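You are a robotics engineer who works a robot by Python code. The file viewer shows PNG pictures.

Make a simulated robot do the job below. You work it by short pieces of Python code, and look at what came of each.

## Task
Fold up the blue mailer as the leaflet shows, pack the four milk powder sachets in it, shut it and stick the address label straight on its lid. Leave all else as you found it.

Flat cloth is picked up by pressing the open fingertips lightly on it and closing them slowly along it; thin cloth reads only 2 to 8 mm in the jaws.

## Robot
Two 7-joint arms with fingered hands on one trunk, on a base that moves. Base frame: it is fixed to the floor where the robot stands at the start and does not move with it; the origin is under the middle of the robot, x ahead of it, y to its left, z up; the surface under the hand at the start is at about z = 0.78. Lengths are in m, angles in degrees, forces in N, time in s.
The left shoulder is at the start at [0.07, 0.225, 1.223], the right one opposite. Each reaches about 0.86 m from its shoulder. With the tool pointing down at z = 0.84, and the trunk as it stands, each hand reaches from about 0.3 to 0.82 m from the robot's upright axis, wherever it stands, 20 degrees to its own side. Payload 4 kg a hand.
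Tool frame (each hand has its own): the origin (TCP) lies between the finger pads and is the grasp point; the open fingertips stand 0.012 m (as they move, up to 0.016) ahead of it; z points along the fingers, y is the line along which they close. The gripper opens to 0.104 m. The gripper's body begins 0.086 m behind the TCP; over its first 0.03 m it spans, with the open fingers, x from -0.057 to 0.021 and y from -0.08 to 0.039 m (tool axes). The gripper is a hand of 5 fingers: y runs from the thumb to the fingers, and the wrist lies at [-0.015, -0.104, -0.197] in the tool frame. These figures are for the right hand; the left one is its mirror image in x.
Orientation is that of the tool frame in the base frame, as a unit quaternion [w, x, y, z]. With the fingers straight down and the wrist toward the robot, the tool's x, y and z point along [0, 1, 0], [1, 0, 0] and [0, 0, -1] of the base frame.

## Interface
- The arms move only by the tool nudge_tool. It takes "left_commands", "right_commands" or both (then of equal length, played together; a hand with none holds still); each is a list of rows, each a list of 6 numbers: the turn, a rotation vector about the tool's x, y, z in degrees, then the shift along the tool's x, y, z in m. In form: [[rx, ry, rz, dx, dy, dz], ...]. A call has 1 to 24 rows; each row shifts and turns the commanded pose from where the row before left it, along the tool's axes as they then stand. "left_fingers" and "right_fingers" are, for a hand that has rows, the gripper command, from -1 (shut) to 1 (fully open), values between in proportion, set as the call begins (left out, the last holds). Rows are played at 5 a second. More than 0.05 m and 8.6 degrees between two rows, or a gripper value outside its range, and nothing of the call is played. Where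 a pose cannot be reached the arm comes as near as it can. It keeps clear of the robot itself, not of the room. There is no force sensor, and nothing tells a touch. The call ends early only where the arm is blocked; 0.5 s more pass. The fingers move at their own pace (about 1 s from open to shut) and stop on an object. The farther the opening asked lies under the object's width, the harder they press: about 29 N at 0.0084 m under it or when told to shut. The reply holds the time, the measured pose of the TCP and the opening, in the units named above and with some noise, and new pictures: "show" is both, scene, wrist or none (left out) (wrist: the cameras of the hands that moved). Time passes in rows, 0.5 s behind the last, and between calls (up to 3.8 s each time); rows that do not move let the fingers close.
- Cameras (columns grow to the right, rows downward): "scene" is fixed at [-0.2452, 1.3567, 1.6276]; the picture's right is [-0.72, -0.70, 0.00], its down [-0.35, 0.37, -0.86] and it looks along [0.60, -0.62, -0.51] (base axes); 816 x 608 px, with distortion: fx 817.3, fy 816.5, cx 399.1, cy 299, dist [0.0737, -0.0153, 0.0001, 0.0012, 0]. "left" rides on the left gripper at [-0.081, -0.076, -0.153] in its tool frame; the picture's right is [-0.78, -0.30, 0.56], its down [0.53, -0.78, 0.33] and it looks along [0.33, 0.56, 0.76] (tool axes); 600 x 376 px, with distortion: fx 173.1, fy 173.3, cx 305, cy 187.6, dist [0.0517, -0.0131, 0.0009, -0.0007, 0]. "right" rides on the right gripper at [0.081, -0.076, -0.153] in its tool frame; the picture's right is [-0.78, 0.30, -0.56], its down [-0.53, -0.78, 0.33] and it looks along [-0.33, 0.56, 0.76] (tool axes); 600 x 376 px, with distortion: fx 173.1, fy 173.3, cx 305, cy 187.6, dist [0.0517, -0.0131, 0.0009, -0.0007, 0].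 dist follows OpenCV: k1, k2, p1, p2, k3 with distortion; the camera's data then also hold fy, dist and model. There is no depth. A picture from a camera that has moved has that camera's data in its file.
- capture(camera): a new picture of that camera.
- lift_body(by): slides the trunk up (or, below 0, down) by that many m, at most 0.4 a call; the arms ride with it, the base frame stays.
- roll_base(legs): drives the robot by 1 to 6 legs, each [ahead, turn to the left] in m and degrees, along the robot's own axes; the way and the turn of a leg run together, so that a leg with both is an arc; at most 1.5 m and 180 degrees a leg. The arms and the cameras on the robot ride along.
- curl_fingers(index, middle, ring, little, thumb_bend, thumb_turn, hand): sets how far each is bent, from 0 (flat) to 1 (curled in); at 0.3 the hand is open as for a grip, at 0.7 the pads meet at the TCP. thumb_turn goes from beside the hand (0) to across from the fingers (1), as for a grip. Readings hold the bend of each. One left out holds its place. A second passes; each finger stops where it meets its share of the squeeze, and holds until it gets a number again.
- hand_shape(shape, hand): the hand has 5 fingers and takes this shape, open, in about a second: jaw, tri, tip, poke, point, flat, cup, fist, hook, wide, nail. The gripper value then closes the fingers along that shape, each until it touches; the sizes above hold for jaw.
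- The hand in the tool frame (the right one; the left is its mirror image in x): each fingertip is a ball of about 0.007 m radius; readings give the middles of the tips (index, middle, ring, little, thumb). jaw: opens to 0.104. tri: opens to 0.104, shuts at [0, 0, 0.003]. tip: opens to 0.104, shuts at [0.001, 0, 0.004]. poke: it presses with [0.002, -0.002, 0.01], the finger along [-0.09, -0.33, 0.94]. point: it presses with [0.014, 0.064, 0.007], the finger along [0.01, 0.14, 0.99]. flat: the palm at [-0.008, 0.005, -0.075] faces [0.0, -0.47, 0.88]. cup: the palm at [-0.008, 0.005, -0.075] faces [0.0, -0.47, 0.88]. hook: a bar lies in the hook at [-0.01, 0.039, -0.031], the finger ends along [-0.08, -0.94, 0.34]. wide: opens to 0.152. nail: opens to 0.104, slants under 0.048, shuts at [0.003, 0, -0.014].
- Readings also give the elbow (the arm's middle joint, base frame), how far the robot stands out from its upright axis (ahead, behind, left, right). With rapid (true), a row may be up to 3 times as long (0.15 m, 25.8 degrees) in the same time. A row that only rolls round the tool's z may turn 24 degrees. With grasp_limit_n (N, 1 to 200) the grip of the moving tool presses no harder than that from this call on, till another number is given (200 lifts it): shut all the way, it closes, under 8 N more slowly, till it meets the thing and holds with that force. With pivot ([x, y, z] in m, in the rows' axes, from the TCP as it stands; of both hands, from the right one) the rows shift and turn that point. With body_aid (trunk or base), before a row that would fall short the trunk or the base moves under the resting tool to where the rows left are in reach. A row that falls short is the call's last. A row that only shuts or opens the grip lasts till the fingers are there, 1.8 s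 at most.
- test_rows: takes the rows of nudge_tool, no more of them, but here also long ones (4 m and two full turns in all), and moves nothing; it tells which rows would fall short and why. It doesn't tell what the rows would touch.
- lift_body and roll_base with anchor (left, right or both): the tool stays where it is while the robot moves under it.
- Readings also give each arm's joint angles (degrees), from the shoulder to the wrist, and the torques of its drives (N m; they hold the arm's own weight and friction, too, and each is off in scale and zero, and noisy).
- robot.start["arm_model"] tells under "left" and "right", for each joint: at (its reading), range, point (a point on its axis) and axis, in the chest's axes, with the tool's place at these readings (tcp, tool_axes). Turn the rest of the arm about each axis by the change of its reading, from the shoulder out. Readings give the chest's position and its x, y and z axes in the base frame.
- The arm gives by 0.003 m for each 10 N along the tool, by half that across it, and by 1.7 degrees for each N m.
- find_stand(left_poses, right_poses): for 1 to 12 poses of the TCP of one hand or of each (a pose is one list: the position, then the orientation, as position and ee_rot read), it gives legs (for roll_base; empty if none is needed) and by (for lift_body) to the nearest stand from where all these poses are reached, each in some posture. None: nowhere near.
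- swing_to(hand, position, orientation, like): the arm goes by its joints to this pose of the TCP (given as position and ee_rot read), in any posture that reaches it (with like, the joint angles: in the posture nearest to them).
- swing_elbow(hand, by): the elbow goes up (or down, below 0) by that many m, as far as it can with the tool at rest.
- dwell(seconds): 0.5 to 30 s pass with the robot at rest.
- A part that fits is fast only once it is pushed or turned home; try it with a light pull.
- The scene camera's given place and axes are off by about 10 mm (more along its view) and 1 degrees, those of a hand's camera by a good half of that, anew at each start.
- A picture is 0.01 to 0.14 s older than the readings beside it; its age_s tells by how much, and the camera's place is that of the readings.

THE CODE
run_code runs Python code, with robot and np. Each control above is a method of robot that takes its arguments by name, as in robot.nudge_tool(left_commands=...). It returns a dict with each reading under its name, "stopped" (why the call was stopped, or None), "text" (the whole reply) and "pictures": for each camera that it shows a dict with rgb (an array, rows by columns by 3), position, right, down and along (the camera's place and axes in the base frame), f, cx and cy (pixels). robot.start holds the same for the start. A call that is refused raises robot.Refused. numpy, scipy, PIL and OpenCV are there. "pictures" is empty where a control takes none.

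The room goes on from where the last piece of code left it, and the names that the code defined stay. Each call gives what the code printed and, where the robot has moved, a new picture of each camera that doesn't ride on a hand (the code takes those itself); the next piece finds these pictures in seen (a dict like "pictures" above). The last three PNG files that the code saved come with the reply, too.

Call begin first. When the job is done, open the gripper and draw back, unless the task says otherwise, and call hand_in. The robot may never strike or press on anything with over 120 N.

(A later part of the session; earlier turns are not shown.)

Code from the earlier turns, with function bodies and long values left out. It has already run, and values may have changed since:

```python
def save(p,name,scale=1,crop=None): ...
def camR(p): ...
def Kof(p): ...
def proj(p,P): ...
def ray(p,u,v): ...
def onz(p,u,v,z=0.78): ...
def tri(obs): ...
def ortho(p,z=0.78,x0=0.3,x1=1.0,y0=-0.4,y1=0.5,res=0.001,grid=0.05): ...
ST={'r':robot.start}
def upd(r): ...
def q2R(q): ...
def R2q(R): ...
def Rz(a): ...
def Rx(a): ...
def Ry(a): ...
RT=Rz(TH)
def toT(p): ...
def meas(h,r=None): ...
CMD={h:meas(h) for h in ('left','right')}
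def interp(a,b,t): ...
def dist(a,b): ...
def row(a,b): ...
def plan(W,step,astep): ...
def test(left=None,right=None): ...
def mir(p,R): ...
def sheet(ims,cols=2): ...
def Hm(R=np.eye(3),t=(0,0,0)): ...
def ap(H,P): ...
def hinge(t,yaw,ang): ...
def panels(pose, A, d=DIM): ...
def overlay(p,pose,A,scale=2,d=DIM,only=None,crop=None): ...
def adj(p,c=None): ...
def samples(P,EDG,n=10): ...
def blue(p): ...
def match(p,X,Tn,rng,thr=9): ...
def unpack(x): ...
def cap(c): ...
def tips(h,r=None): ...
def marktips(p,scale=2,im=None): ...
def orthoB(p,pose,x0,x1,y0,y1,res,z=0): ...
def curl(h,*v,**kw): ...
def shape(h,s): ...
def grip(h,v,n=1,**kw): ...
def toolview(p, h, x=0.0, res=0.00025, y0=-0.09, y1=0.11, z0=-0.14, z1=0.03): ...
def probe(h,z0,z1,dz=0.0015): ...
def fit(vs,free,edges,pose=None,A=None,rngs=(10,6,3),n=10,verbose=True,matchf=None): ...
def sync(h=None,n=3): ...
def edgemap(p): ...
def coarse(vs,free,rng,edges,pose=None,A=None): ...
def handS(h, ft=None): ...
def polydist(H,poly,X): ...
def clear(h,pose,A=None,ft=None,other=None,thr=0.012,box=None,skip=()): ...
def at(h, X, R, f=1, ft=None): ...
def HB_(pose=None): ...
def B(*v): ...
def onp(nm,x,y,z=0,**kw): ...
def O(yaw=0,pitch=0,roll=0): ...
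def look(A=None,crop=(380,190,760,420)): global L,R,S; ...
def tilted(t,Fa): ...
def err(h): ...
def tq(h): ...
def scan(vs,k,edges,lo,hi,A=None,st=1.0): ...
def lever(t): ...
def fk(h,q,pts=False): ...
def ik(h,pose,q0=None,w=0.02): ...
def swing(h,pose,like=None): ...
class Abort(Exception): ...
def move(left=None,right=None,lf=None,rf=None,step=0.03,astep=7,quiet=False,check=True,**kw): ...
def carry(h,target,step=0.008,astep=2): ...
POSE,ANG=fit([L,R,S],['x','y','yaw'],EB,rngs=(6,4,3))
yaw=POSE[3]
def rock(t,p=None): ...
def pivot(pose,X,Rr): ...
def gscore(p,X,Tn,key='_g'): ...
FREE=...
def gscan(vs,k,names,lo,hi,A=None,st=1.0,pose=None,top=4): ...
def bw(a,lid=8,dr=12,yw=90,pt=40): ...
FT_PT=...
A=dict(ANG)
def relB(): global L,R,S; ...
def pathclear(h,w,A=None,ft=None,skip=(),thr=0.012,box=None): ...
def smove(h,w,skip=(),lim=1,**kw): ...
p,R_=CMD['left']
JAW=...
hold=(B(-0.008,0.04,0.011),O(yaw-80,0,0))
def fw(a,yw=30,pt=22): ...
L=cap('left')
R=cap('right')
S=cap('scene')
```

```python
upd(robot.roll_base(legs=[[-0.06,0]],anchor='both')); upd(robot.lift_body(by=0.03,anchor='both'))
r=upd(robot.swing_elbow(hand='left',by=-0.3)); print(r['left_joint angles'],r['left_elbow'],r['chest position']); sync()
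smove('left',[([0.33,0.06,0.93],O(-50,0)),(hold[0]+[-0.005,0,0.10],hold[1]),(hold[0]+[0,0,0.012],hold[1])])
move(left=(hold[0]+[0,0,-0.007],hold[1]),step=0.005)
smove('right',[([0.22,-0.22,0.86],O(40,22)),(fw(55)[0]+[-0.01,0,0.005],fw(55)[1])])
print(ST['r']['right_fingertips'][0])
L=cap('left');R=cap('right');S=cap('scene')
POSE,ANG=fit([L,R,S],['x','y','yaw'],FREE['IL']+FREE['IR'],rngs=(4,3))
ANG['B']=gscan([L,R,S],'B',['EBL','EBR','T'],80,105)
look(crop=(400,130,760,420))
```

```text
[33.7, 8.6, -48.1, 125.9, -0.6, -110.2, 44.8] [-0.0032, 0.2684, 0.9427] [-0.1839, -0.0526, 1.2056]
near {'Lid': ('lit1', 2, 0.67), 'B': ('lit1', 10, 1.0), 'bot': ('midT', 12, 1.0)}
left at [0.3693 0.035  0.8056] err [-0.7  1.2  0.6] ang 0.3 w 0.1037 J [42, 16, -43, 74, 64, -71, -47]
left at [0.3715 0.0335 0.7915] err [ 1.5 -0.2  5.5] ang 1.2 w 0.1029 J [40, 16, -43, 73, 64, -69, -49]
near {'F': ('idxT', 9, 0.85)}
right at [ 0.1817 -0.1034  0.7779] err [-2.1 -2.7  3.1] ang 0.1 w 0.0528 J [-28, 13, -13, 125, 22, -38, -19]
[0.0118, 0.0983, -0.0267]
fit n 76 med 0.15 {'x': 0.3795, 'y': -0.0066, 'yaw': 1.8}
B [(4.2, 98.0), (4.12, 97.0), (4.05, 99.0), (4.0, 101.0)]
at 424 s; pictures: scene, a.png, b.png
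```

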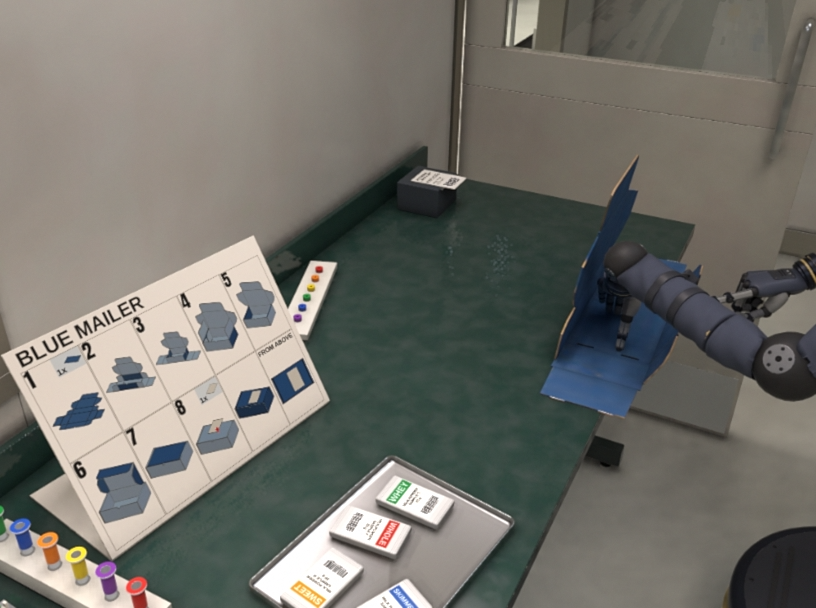

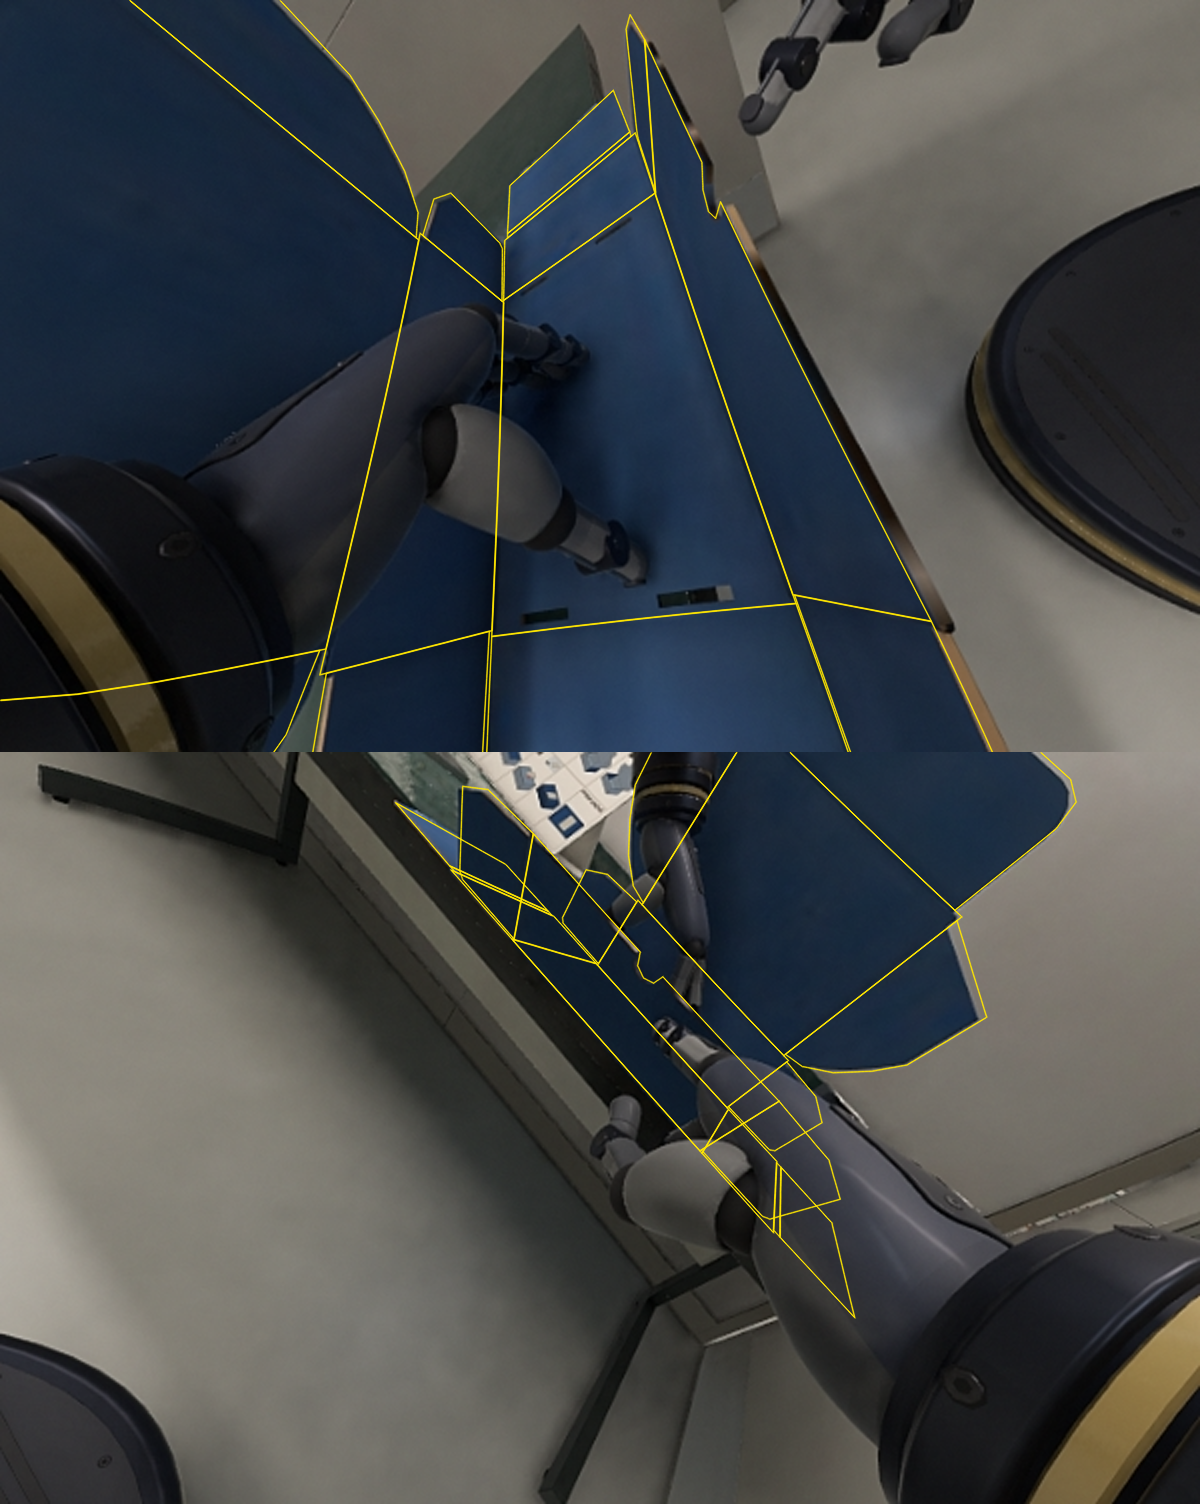

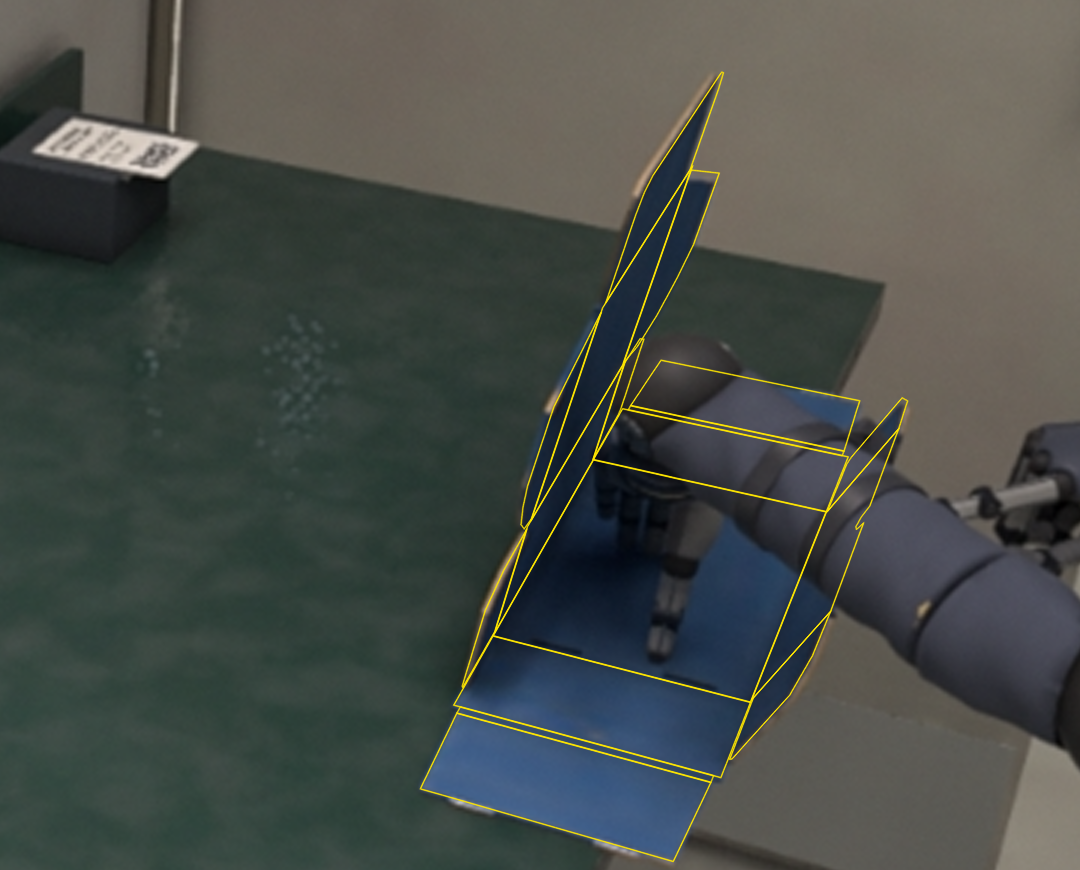

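```python
ANG['B']=97
def setF(a,t):
    global L,R,S
    move(right=[fw(x) for x in np.linspace(70,a,5)],step=0.008,astep=3,quiet=True)
    L=cap('left'); gscan([L],'F',['F','EFL','EFR'],90,125); print(err('left'),err('right'),ST['r']['right_fingertips'][0])
    upd(robot.dwell(seconds=t))
    move(right=[fw(x) for x in np.linspace(a,60,5)],step=0.012,astep=3,quiet=True)
    L=cap('left');R=cap('right');S=cap('scene')
    ANG['F']=gscan([L,R,S],'F',['F','EFL','EFR'],60,105)
setF(112,10)
look(crop=(400,130,760,420))
```

```text
F [(1.58, 107.0), (1.54, 110.0), (1.53, 109.0), (1.44, 108.0)]
[ 0.8 -0.9  6.1] [0.2 0.  3.4] [0.0123, 0.1009, -0.0312]
F [(4.73, 67.0), (4.61, 68.0), (4.53, 66.0), (4.34, 69.0)]
at 441 s; pictures: scene, a.png, b.png
```

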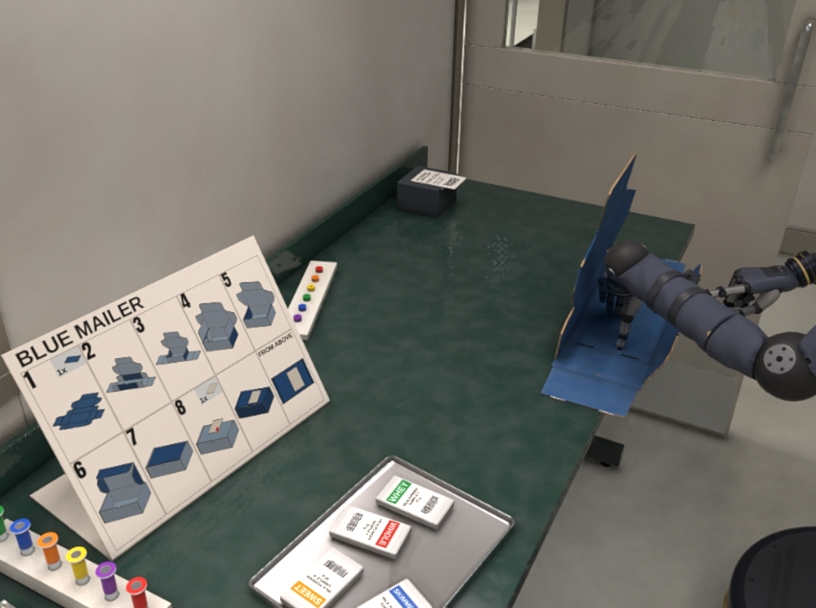

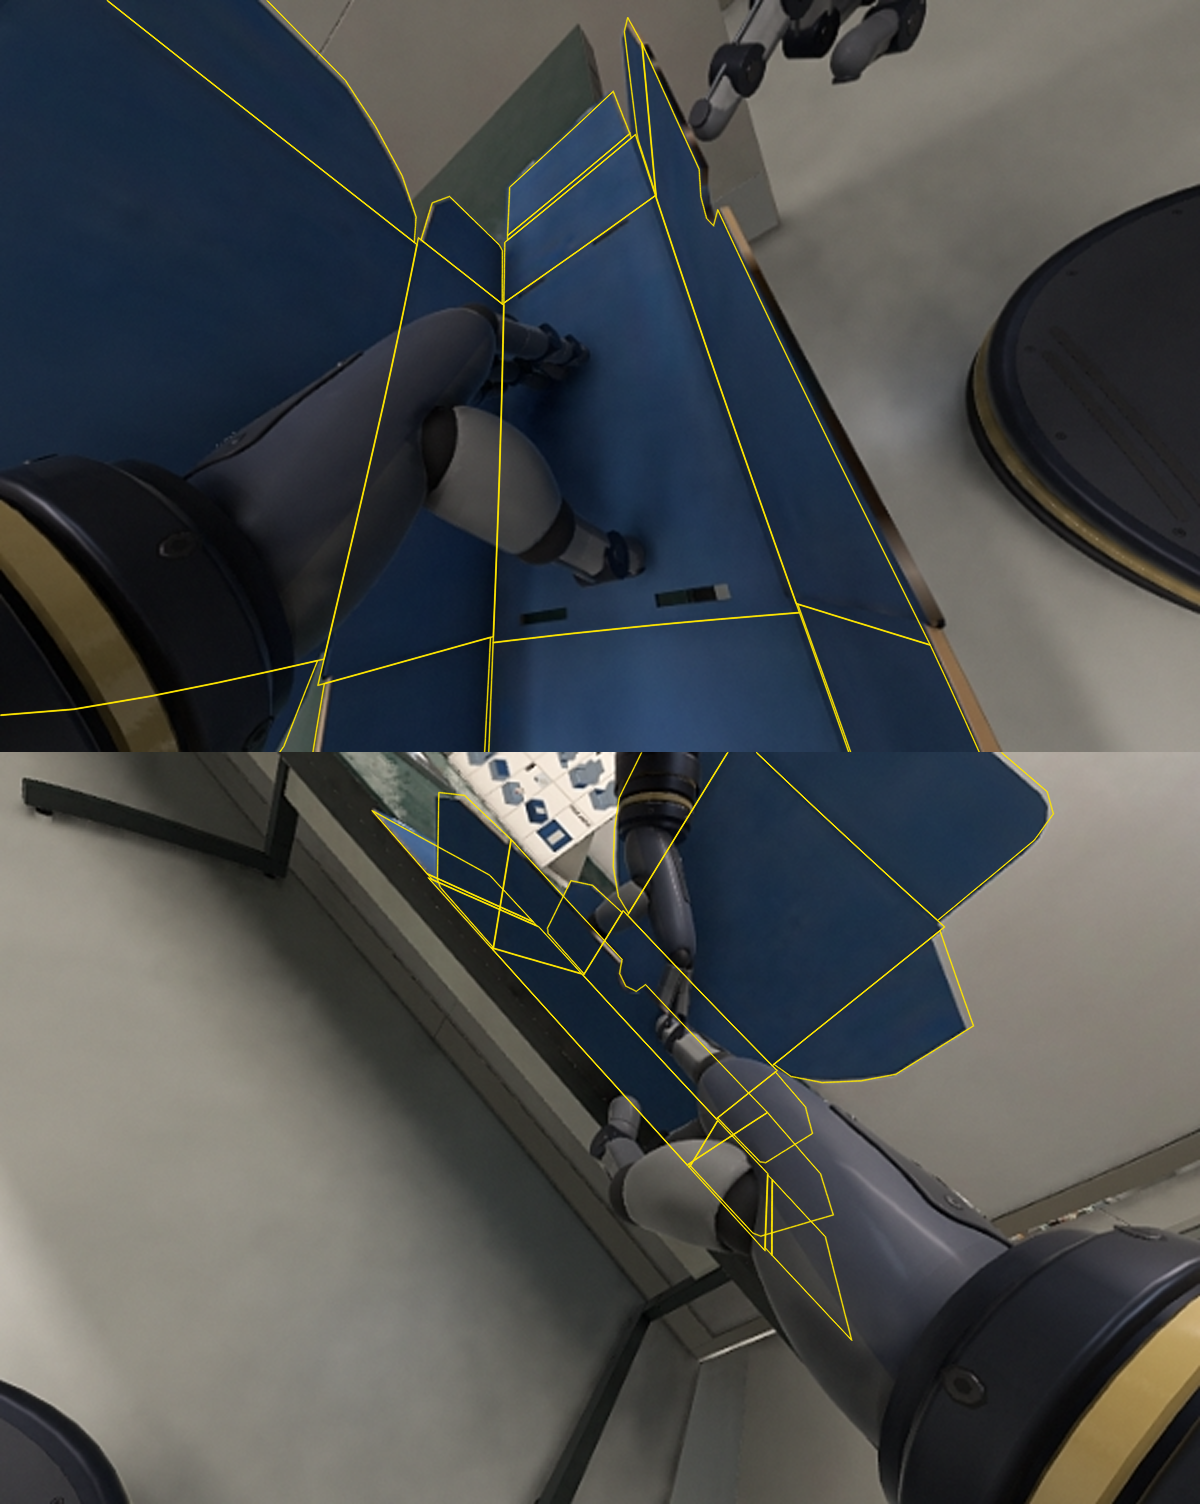

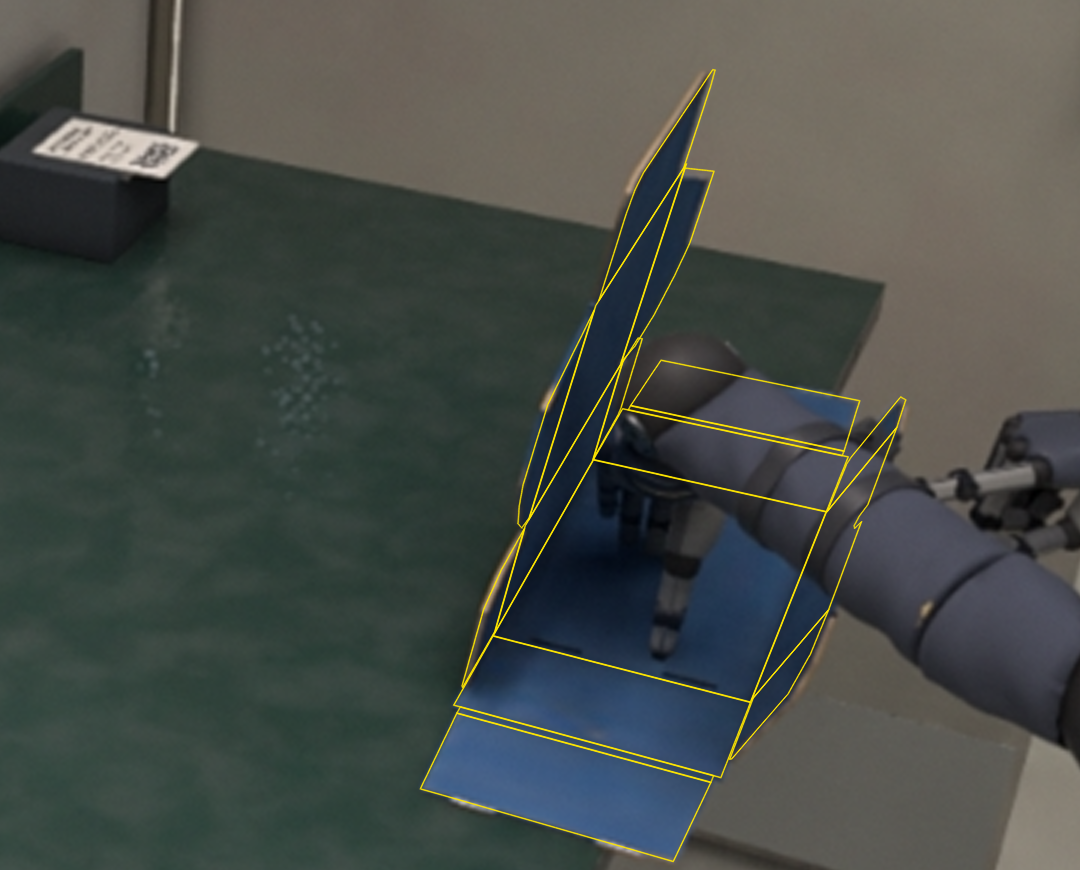

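```python
def fw(a,yw=20,r=0.056): 
    pt=np.interp(a,[60,90,115],[40,34,22]); return at('right',onp('F',r,0.04,-0.009,F=a),O(yw,pt),0,FT_PT)
move(right=(CMD['right'][0]+[-0.02,0,0],None),quiet=True)
smove('right',(fw(55)[0]+[-0.01,0,0],fw(55)[1]))
for a in (70,90,112): print(clear('right',fw(a),dict(ANG,F=a),FT_PT,other=meas('left')))
ims=[]
for a in (70,90,112):
    move(right=fw(a),step=0.008,astep=3,quiet=True); print(a,err('left'),err('right'),ST['r']['right_fingertips'][0],tq('right'))
    ims.append(overlay(cap('left'),POSE,dict(ANG,F=a),1.5,only=['F','EFL','EFR']))
ims.append(overlay(cap('right'),POSE,dict(ANG,F=a),1.5,only=['F','EFL','EFR']))
save(sheet(ims),'a.png')
```

```text
right at [ 0.2056 -0.083   0.7419] err [ 2.  -1.4  2.3] ang 0.2 w 0.051 J [-29, 9, -18, 108, 20, 0, -21]
{'F': ('idxT', 1)}
{'F': ('idxT', 1)}
{'F': ('idxT', 1)}
70 [-0.4 -0.8  6.2] [ 0.6 -0.5  2.7] [0.0117, 0.0962, -0.0237] [ 1.28 -1.14  0.39  8.15  0.06  1.35 -0.09]
90 [-0.4 -0.7  6.4] [ 0.9 -1.8  3. ] [0.0123, 0.0935, -0.0204] [ 2.75 -1.45  0.67  7.79  0.    1.08 -0.1 ]
112 [-0.3 -0.5  6.5] [-2.1 -0.9  4.4] [0.0078, 0.098, -0.0273] [ 3.02 -1.14  0.78  6.92  0.04  0.91  0.02]
at 451 s; pictures: scene, a.png
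```

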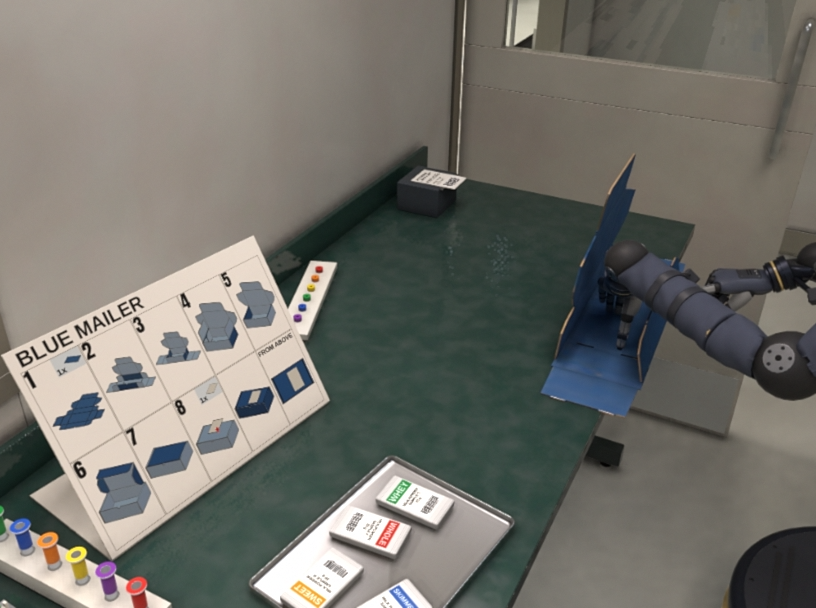

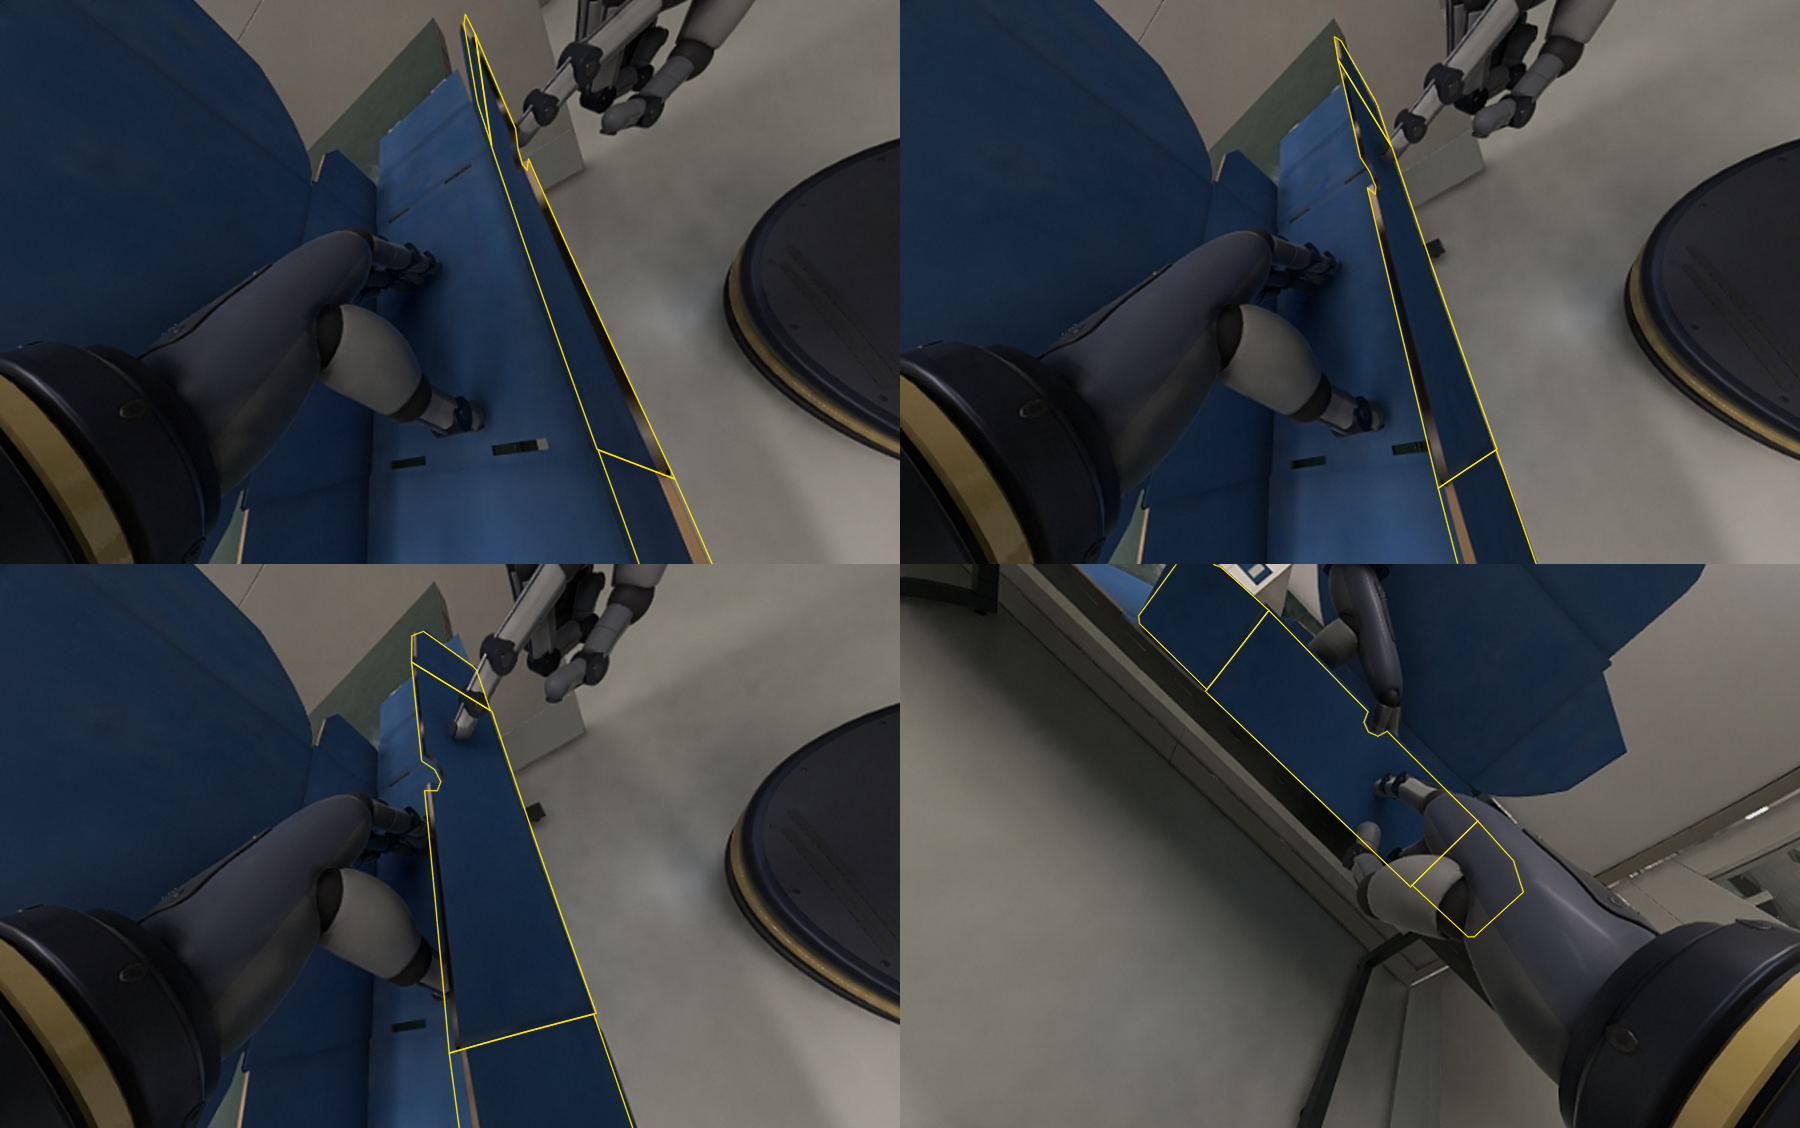

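```python
upd(robot.dwell(seconds=25))
def relF(a):
    global L,R,S
    move(right=[fw(x) for x in np.linspace(a,58,4)],step=0.012,astep=4,quiet=True)
    L=cap('left');R=cap('right');S=cap('scene')
    ANG['F']=gscan([L,R,S],'F',['F','EFL','EFR'],60,105)
relF(112)
save(overlay(L,POSE,ANG,2,only=['F','EFL','EFR']),'a.png')
```

```text
F [(5.92, 86.0), (5.9, 85.0), (5.68, 87.0), (5.57, 84.0)]
at 482 s; pictures: scene, a.png
```

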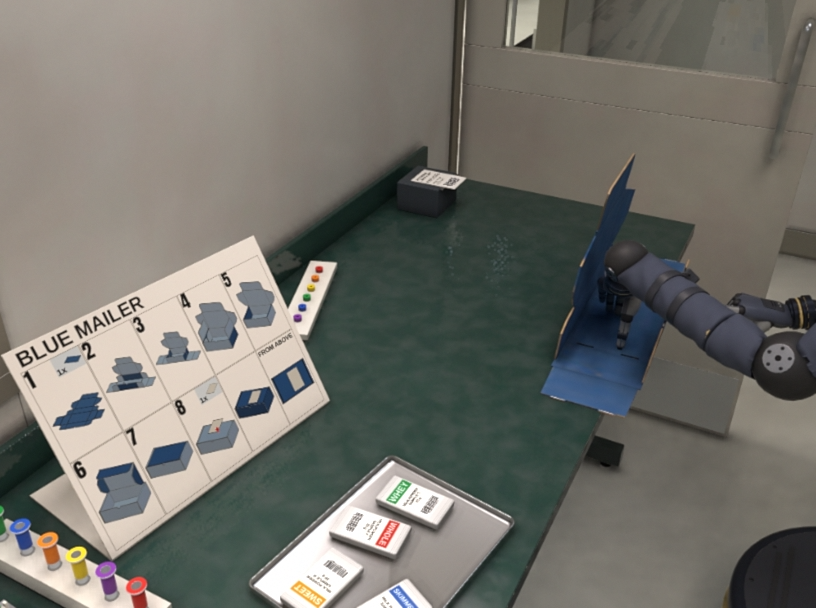

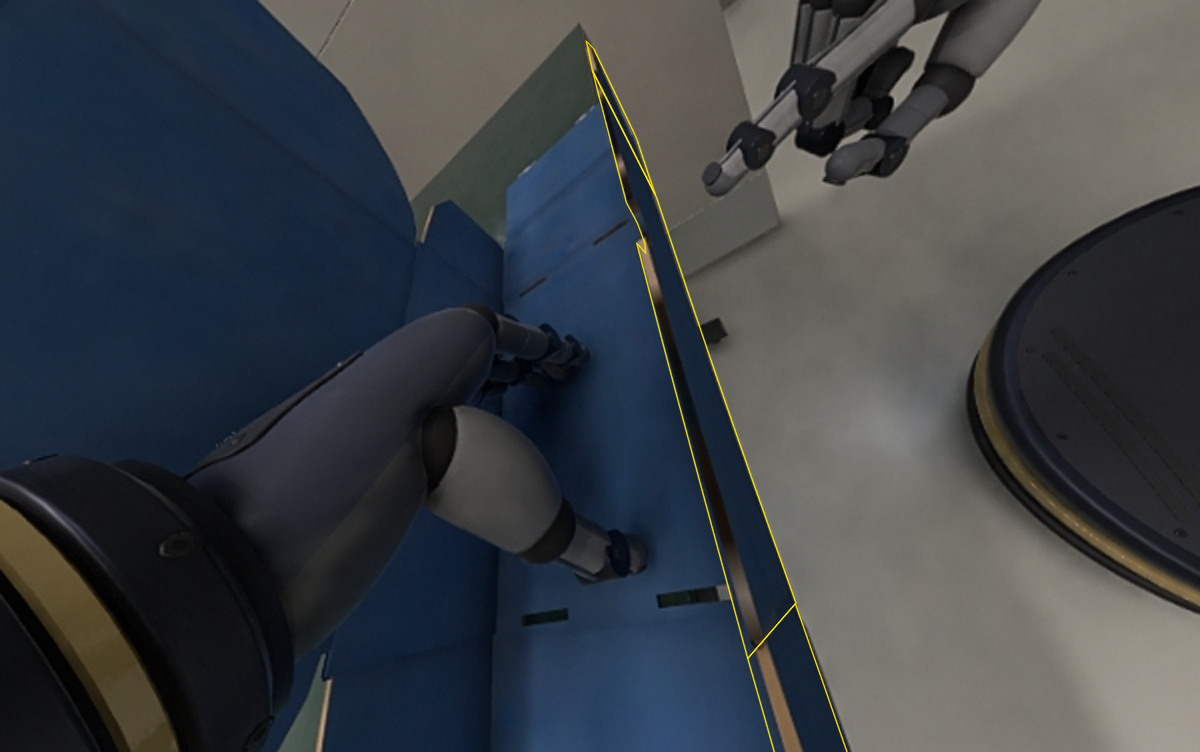

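```python
move(right=[fw(x) for x in (80,100,117)],step=0.008,astep=3,quiet=True); print(err('left'),err('right'))
upd(robot.dwell(seconds=25)); relF(117)
save(overlay(L,POSE,ANG,2,only=['F','EFL','EFR']),'a.png')
```

```text
[ 0.3 -1.2  6.3] [-0.6 -1.5  3.3]
F [(5.98, 91.0), (5.83, 90.0), (5.59, 92.0), (5.53, 89.0)]
at 514 s; pictures: scene, a.png
```

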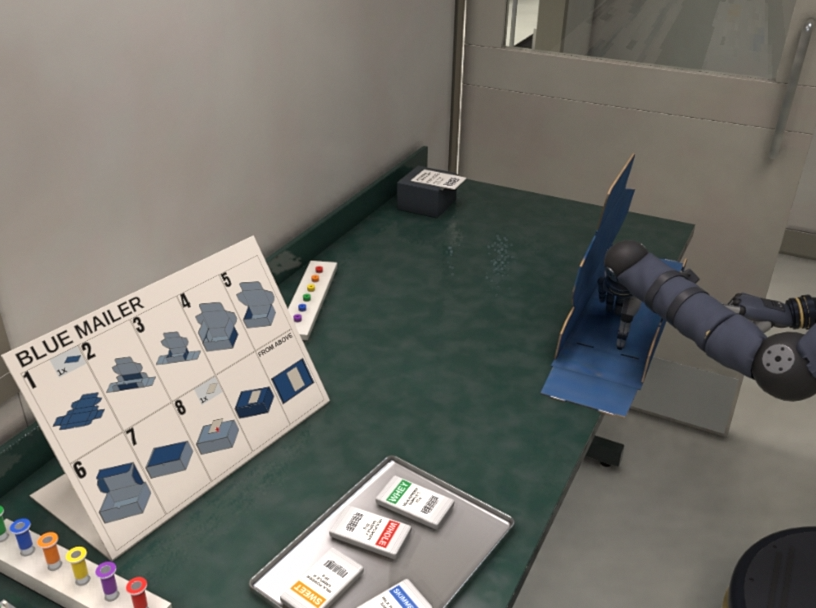

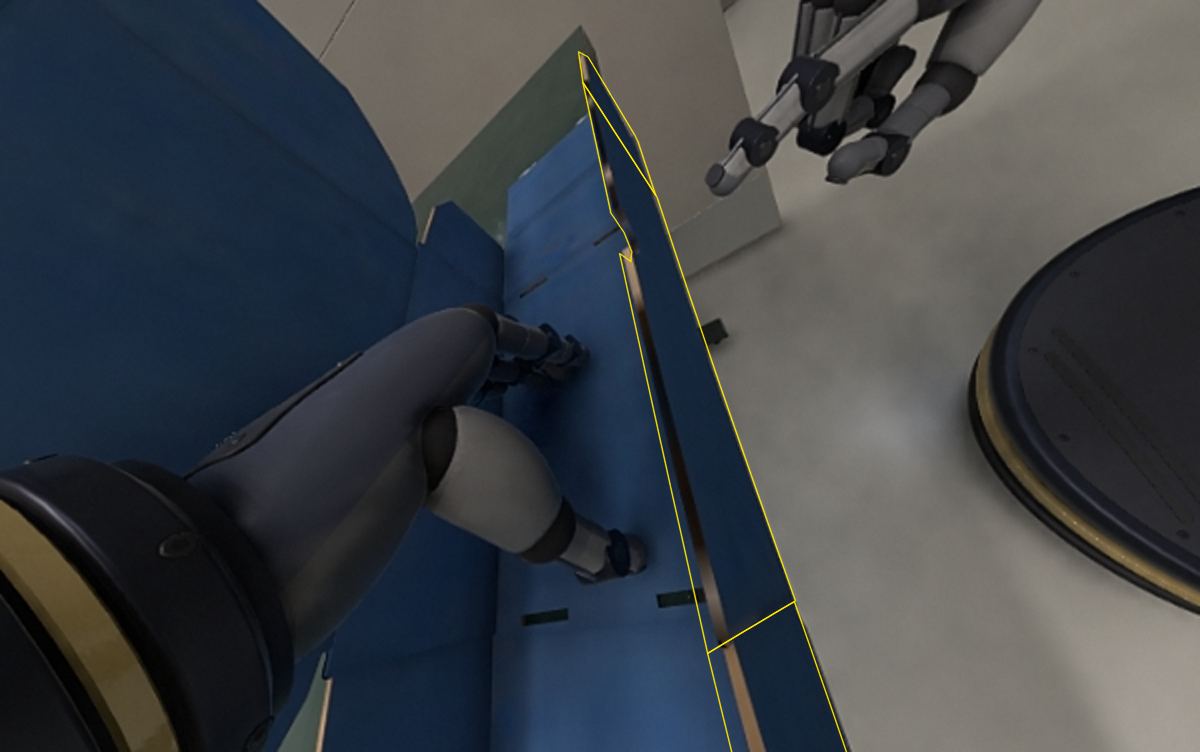

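```python
ANG.update(F=89,B=96.5,Lid=0.5)
def bb(a,lid=-4,yw=25,pt=18): return at('right',onp('Lid',0.028,-0.075,0.009,B=a,Lid=lid),O(yw,pt),0,FT_PT)
for a in (105,90,67): print(a,clear('right',bb(a),dict(ANG,B=min(a,96.5),Lid=-4),FT_PT,other=meas('left')),np.round(ik('right',bb(a))[0]))
smove('right',[([0.20,-0.17,0.86],O(25,18)),(bb(108,0)[0]+[-0.06,-0.02,0.02],O(25,18)),bb(108,0)])
move(right=[bb(a) for a in (98,88,78,68)],step=0.008,astep=3)
L=cap('left');R=cap('right');S=cap('scene')
A=dict(ANG); A['B']=gscan([L,R,S],'B',['EBL','EBR'],55,85,A); A['Lid']=gscan([L,R,S],'Lid',['T','DL'],-20,10,A)
upd(robot.dwell(seconds=20))
move(right=[bb(a) for a in (78,88,98,108)],step=0.012,astep=3)
L=cap('left');R=cap('right');S=cap('scene')
ANG['B']=gscan([L,R,S],'B',['EBL','EBR'],75,100); ANG['Lid']=gscan([L,R,S],'Lid',['T','DL'],-20,10)
look(crop=(400,130,760,420))
```

```text
105 {'F': ('th1', 5), 'EFR': ('th1', 6)} [ 16.  34. -35. 109.  20. -48.  21.]
90 {'Lid': ('idxT', 1)} [ 20.  31. -35. 104.  23. -49.  17.]
67 {'Lid': ('idxT', 1)} [ 26.  27. -34.  94.  27. -46.  11.]
Traceback (most recent call last):
  File "code59", line 5, in <module>
    smove('right',[([0.20,-0.17,0.86],O(25,18)),(bb(108,0)[0]+[-0.06,-0.02,0.02],O(25,18)),bb(108,0)])
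    ~~~~~^^^^^^^^^^^^^^^^^^^^^^^^^^^^^^^^^^^^^^^^^^^^^^^^^^^^^^^^^^^^^^^^^^^^^^^^^^^^^^^^^^^^^^^^^^^^^
  File "code53", line 10, in smove
    if bad: raise Abort('clearance %s'%c)
            ^^^^^^^^^^^^^^^^^^^^^^^^^^^^^
Abort: clearance {'F': ('th2', -3, 0.89), 'EFR': ('th1', 1, 1.0)}
at 514 s; pictures: none, as the robot has not moved
```

```python
def bb(a,lid=-5,yw=25,pt=15): return at('right',onp('Lid',0.052,-0.075,0.009,B=a,Lid=lid),O(yw,pt),0,FT_PT)
smove('right',[([0.20,-0.17,0.88],O(25,15)),(bb(108,0)[0]+[-0.06,-0.02,0.02],O(25,15)),bb(108,0)])
move(right=[bb(a) for a in (98,88,78,68)],step=0.008,astep=3)
L=cap('left');R=cap('right');S=cap('scene')
A=dict(ANG); A['B']=gscan([L,R,S],'B',['EBL','EBR'],55,85,A); A['Lid']=gscan([L,R,S],'Lid',['T','DL'],-20,10,A)
upd(robot.dwell(seconds=20))
move(right=[bb(a) for a in (78,88,98,110)],step=0.012,astep=3)
L=cap('left');R=cap('right');S=cap('scene')
ANG['B']=gscan([L,R,S],'B',['EBL','EBR'],75,100); ANG['Lid']=gscan([L,R,S],'Lid',['T','DL'],-20,10)
look(crop=(400,130,760,420))
```

```text
right at [ 0.3362 -0.1301  0.8575] err [ 1.1 -1.3  1.7] ang 0.4 w 0.0506 J [10, 22, -20, 115, 23, -63, 5]
right at [ 0.431  -0.1244  0.8601] err [-0.3  1.4  2.5] ang 0.4 w 0.0525 J [25, 18, -22, 95, 27, -59, 0]
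B [(4.86, 67.0), (4.79, 68.0), (4.77, 66.0), (4.58, 65.0)]
Lid [(3.26, 1.0), (3.07, 2.0), (3.06, 0.0), (2.62, 3.0)]
right at [ 0.3344 -0.1304  0.8589] err [-0.4 -1.6  2.8] ang 0.3 w 0.0512 J [10, 22, -20, 116, 23, -63, 5]
B [(4.43, 75.0), (4.41, 76.0), (4.19, 77.0), (3.9, 78.0)]
Lid [(3.72, -6.0), (3.37, -5.0), (3.25, -7.0), (3.01, -4.0)]
at 549 s; pictures: scene, a.png, b.png
```

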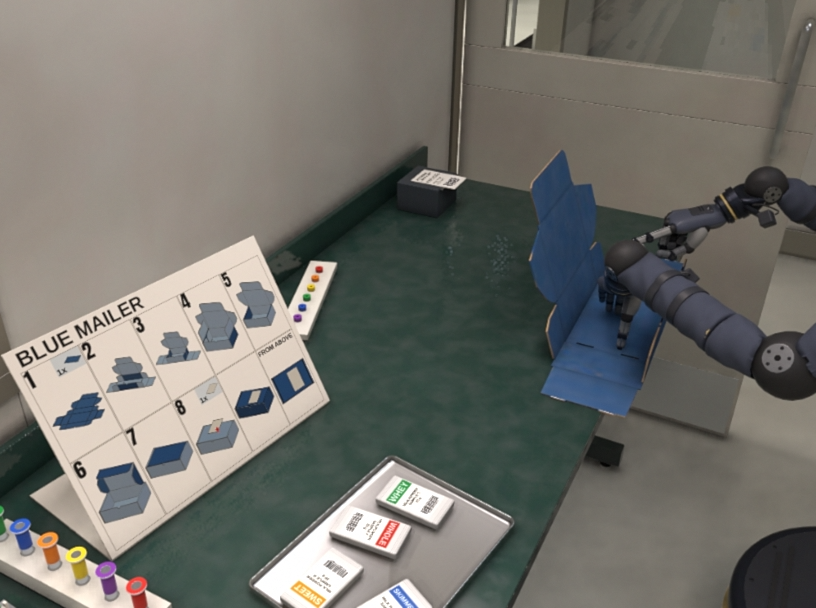

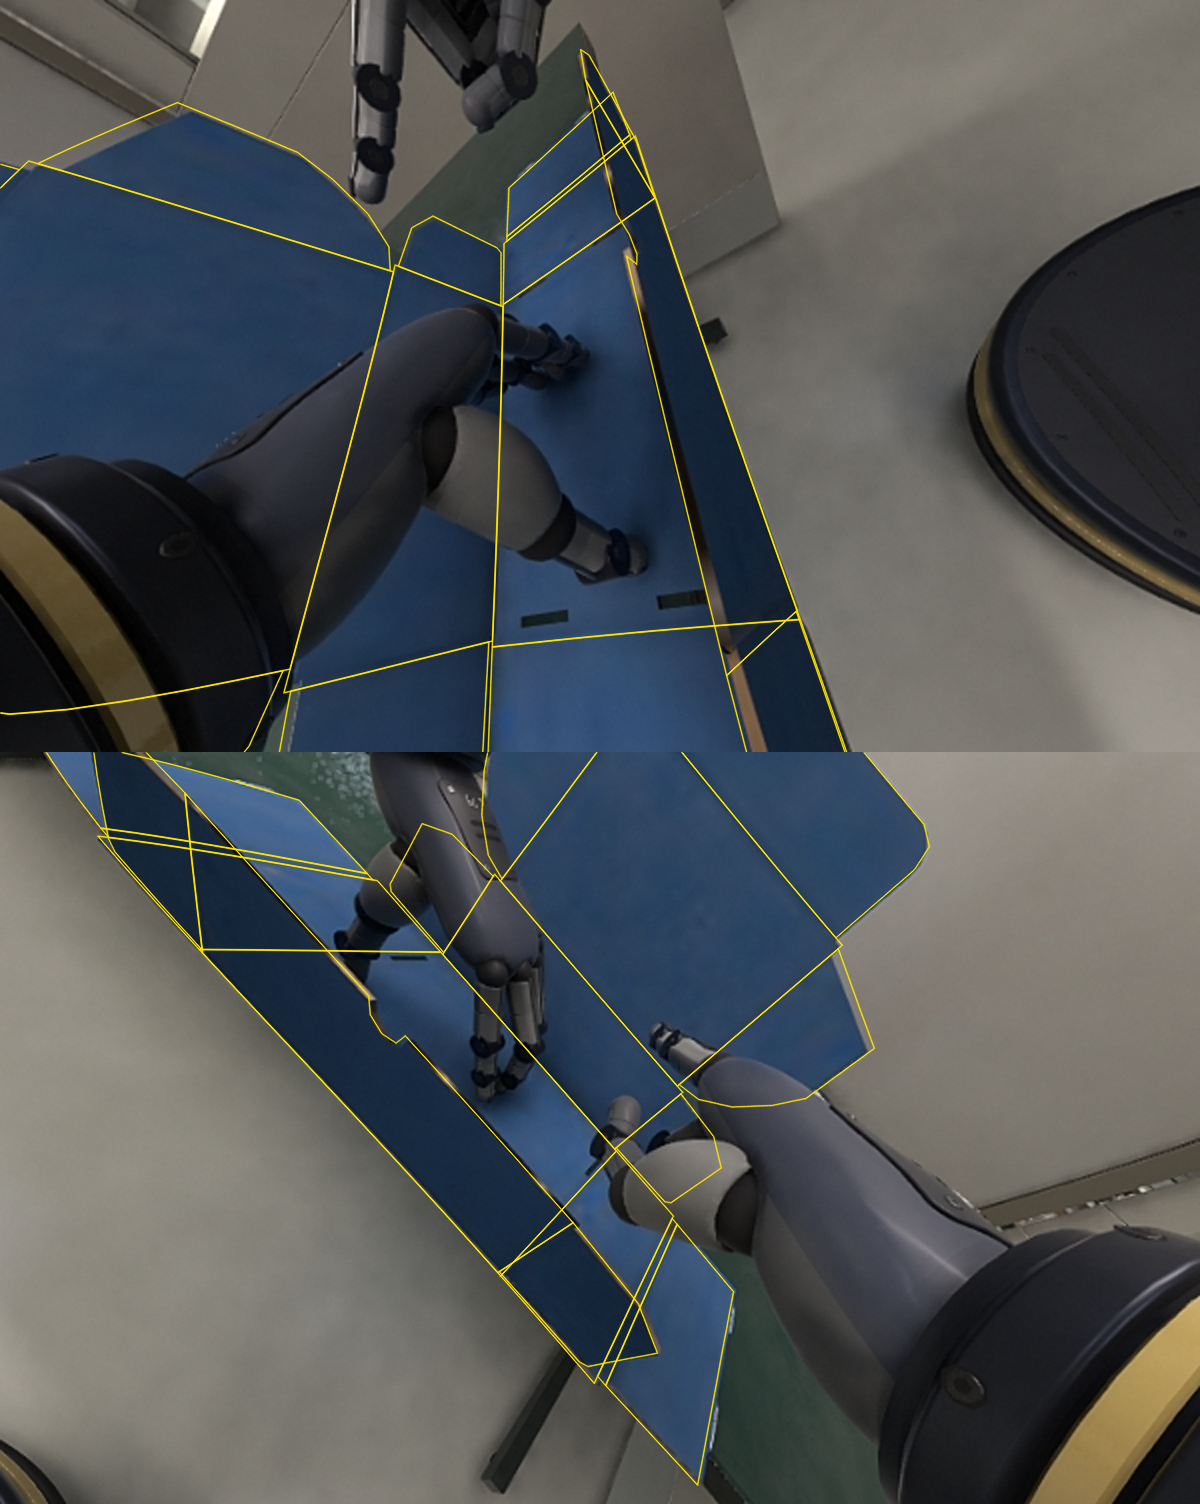

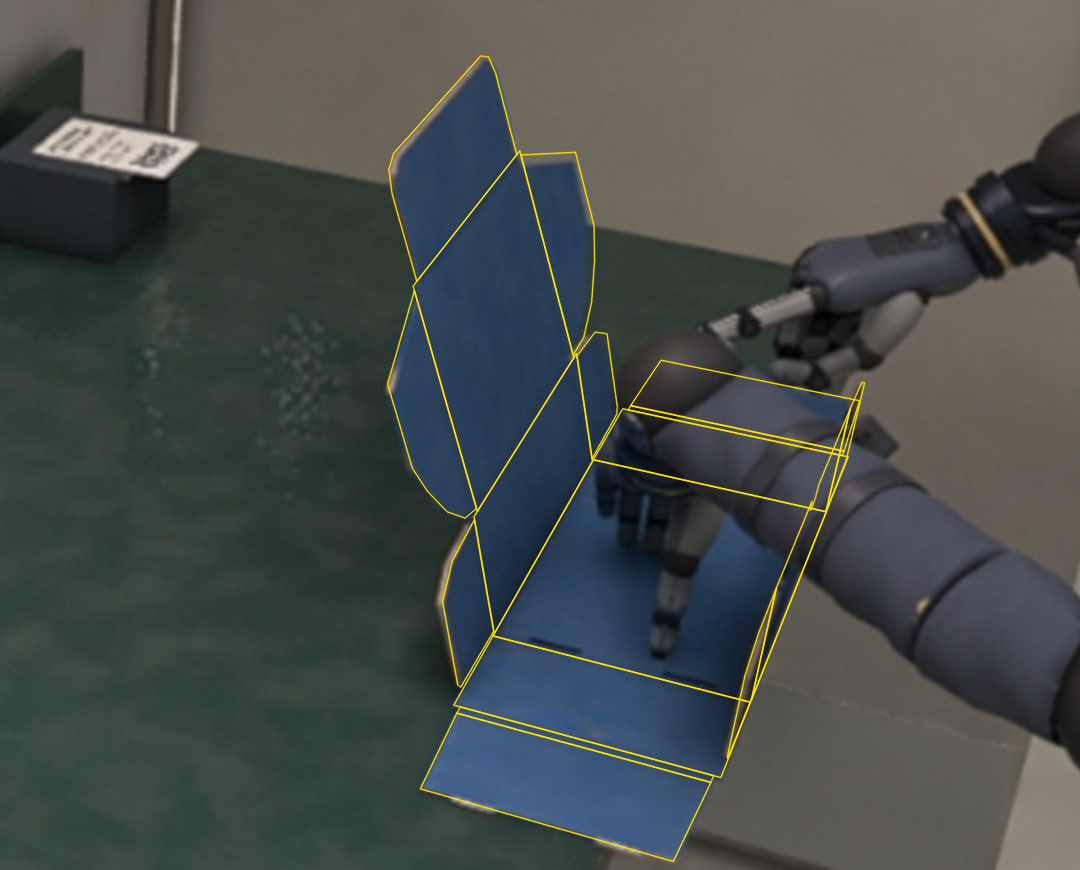

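```python
ANG.update(B=72,Lid=-1)
smove('right',([0.33,-0.30,0.90],O(70,30)))
def rebase(dx=0,dz=0,press='left'):
    # move base/trunk with both tools anchored; the pressing hand is eased first and pressed again
    if press:
        keep=CMD[press]; move(**{press:(keep[0]+[0,0,0.012],keep[1])},step=0.006,quiet=True)
    if dx: upd(robot.roll_base(legs=[[dx,0]],anchor='both'))
    if dz: upd(robot.lift_body(by=dz,anchor='both'))
    sync()
    if press: move(**{press:keep},step=0.005)
    print('chest',RT.T@np.array(ST['r']['chest position']))
rebase(0.10,-0.03)
def bw(a,lid=1,dr=10,yw=90,pt=40):
    A=dict(ANG,B=a,Lid=lid,DR=dr); X=ap(panels(POSE,A)['DR'][0],[(0.034,0.09,-0.010)])[0]; return at('right',X,O(yw,pt),0,FT_PT)
w=bw(64,yw=80)
smove('right',[(w[0]+[-0.01,-0.075,0],w[1]),w])
move(right=[bw(75,yw=85),bw(88.5)],step=0.008,astep=3)
move(right=[bw(78)],step=0.01,astep=3)
L=cap('left');R=cap('right');S=cap('scene')
ANG['B']=gscan([L,R,S],'B',['EBL','EBR'],70,100); ANG['Lid']=gscan([L,R,S],'Lid',['T','DL'],-20,10)
look(crop=(400,130,760,420))
```

```text
right at [ 0.331  -0.3006  0.9027] err [ 1.  -0.6  2.7] ang 0.3 w 0.0512 J [19, 46, -7, 81, 110, -77, -76]
left at [0.3702 0.0328 0.7927] err [ 0.3 -0.9  6.7] ang 1.6 w 0.1023 J [30, 24, -44, 100, 59, -72, -33]
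chest [-0.0939  0.0003  1.1799]
right at [ 0.5407 -0.2059  0.853 ] err [-0.5  1.2  0.6] ang 0.2 w 0.0512 J [49, 24, -19, 35, 108, -88, -97]
right at [ 0.4799 -0.2071  0.8728] err [-0.8  1.   2. ] ang 0.4 w 0.0521 J [42, 29, -18, 52, 110, -94, -91]
right at [ 0.5103 -0.207   0.8696] err [-1.6  0.1  3. ] ang 0.5 w 0.0504 J [51, 25, -20, 35, 108, -97, -98]
B [(5.72, 83.0), (5.71, 84.0), (5.5, 82.0), (5.3, 81.0)]
Lid [(4.33, 3.0), (4.26, 4.0), (3.98, 2.0), (3.79, 5.0)]
at 569 s; pictures: scene, a.png, b.png
```

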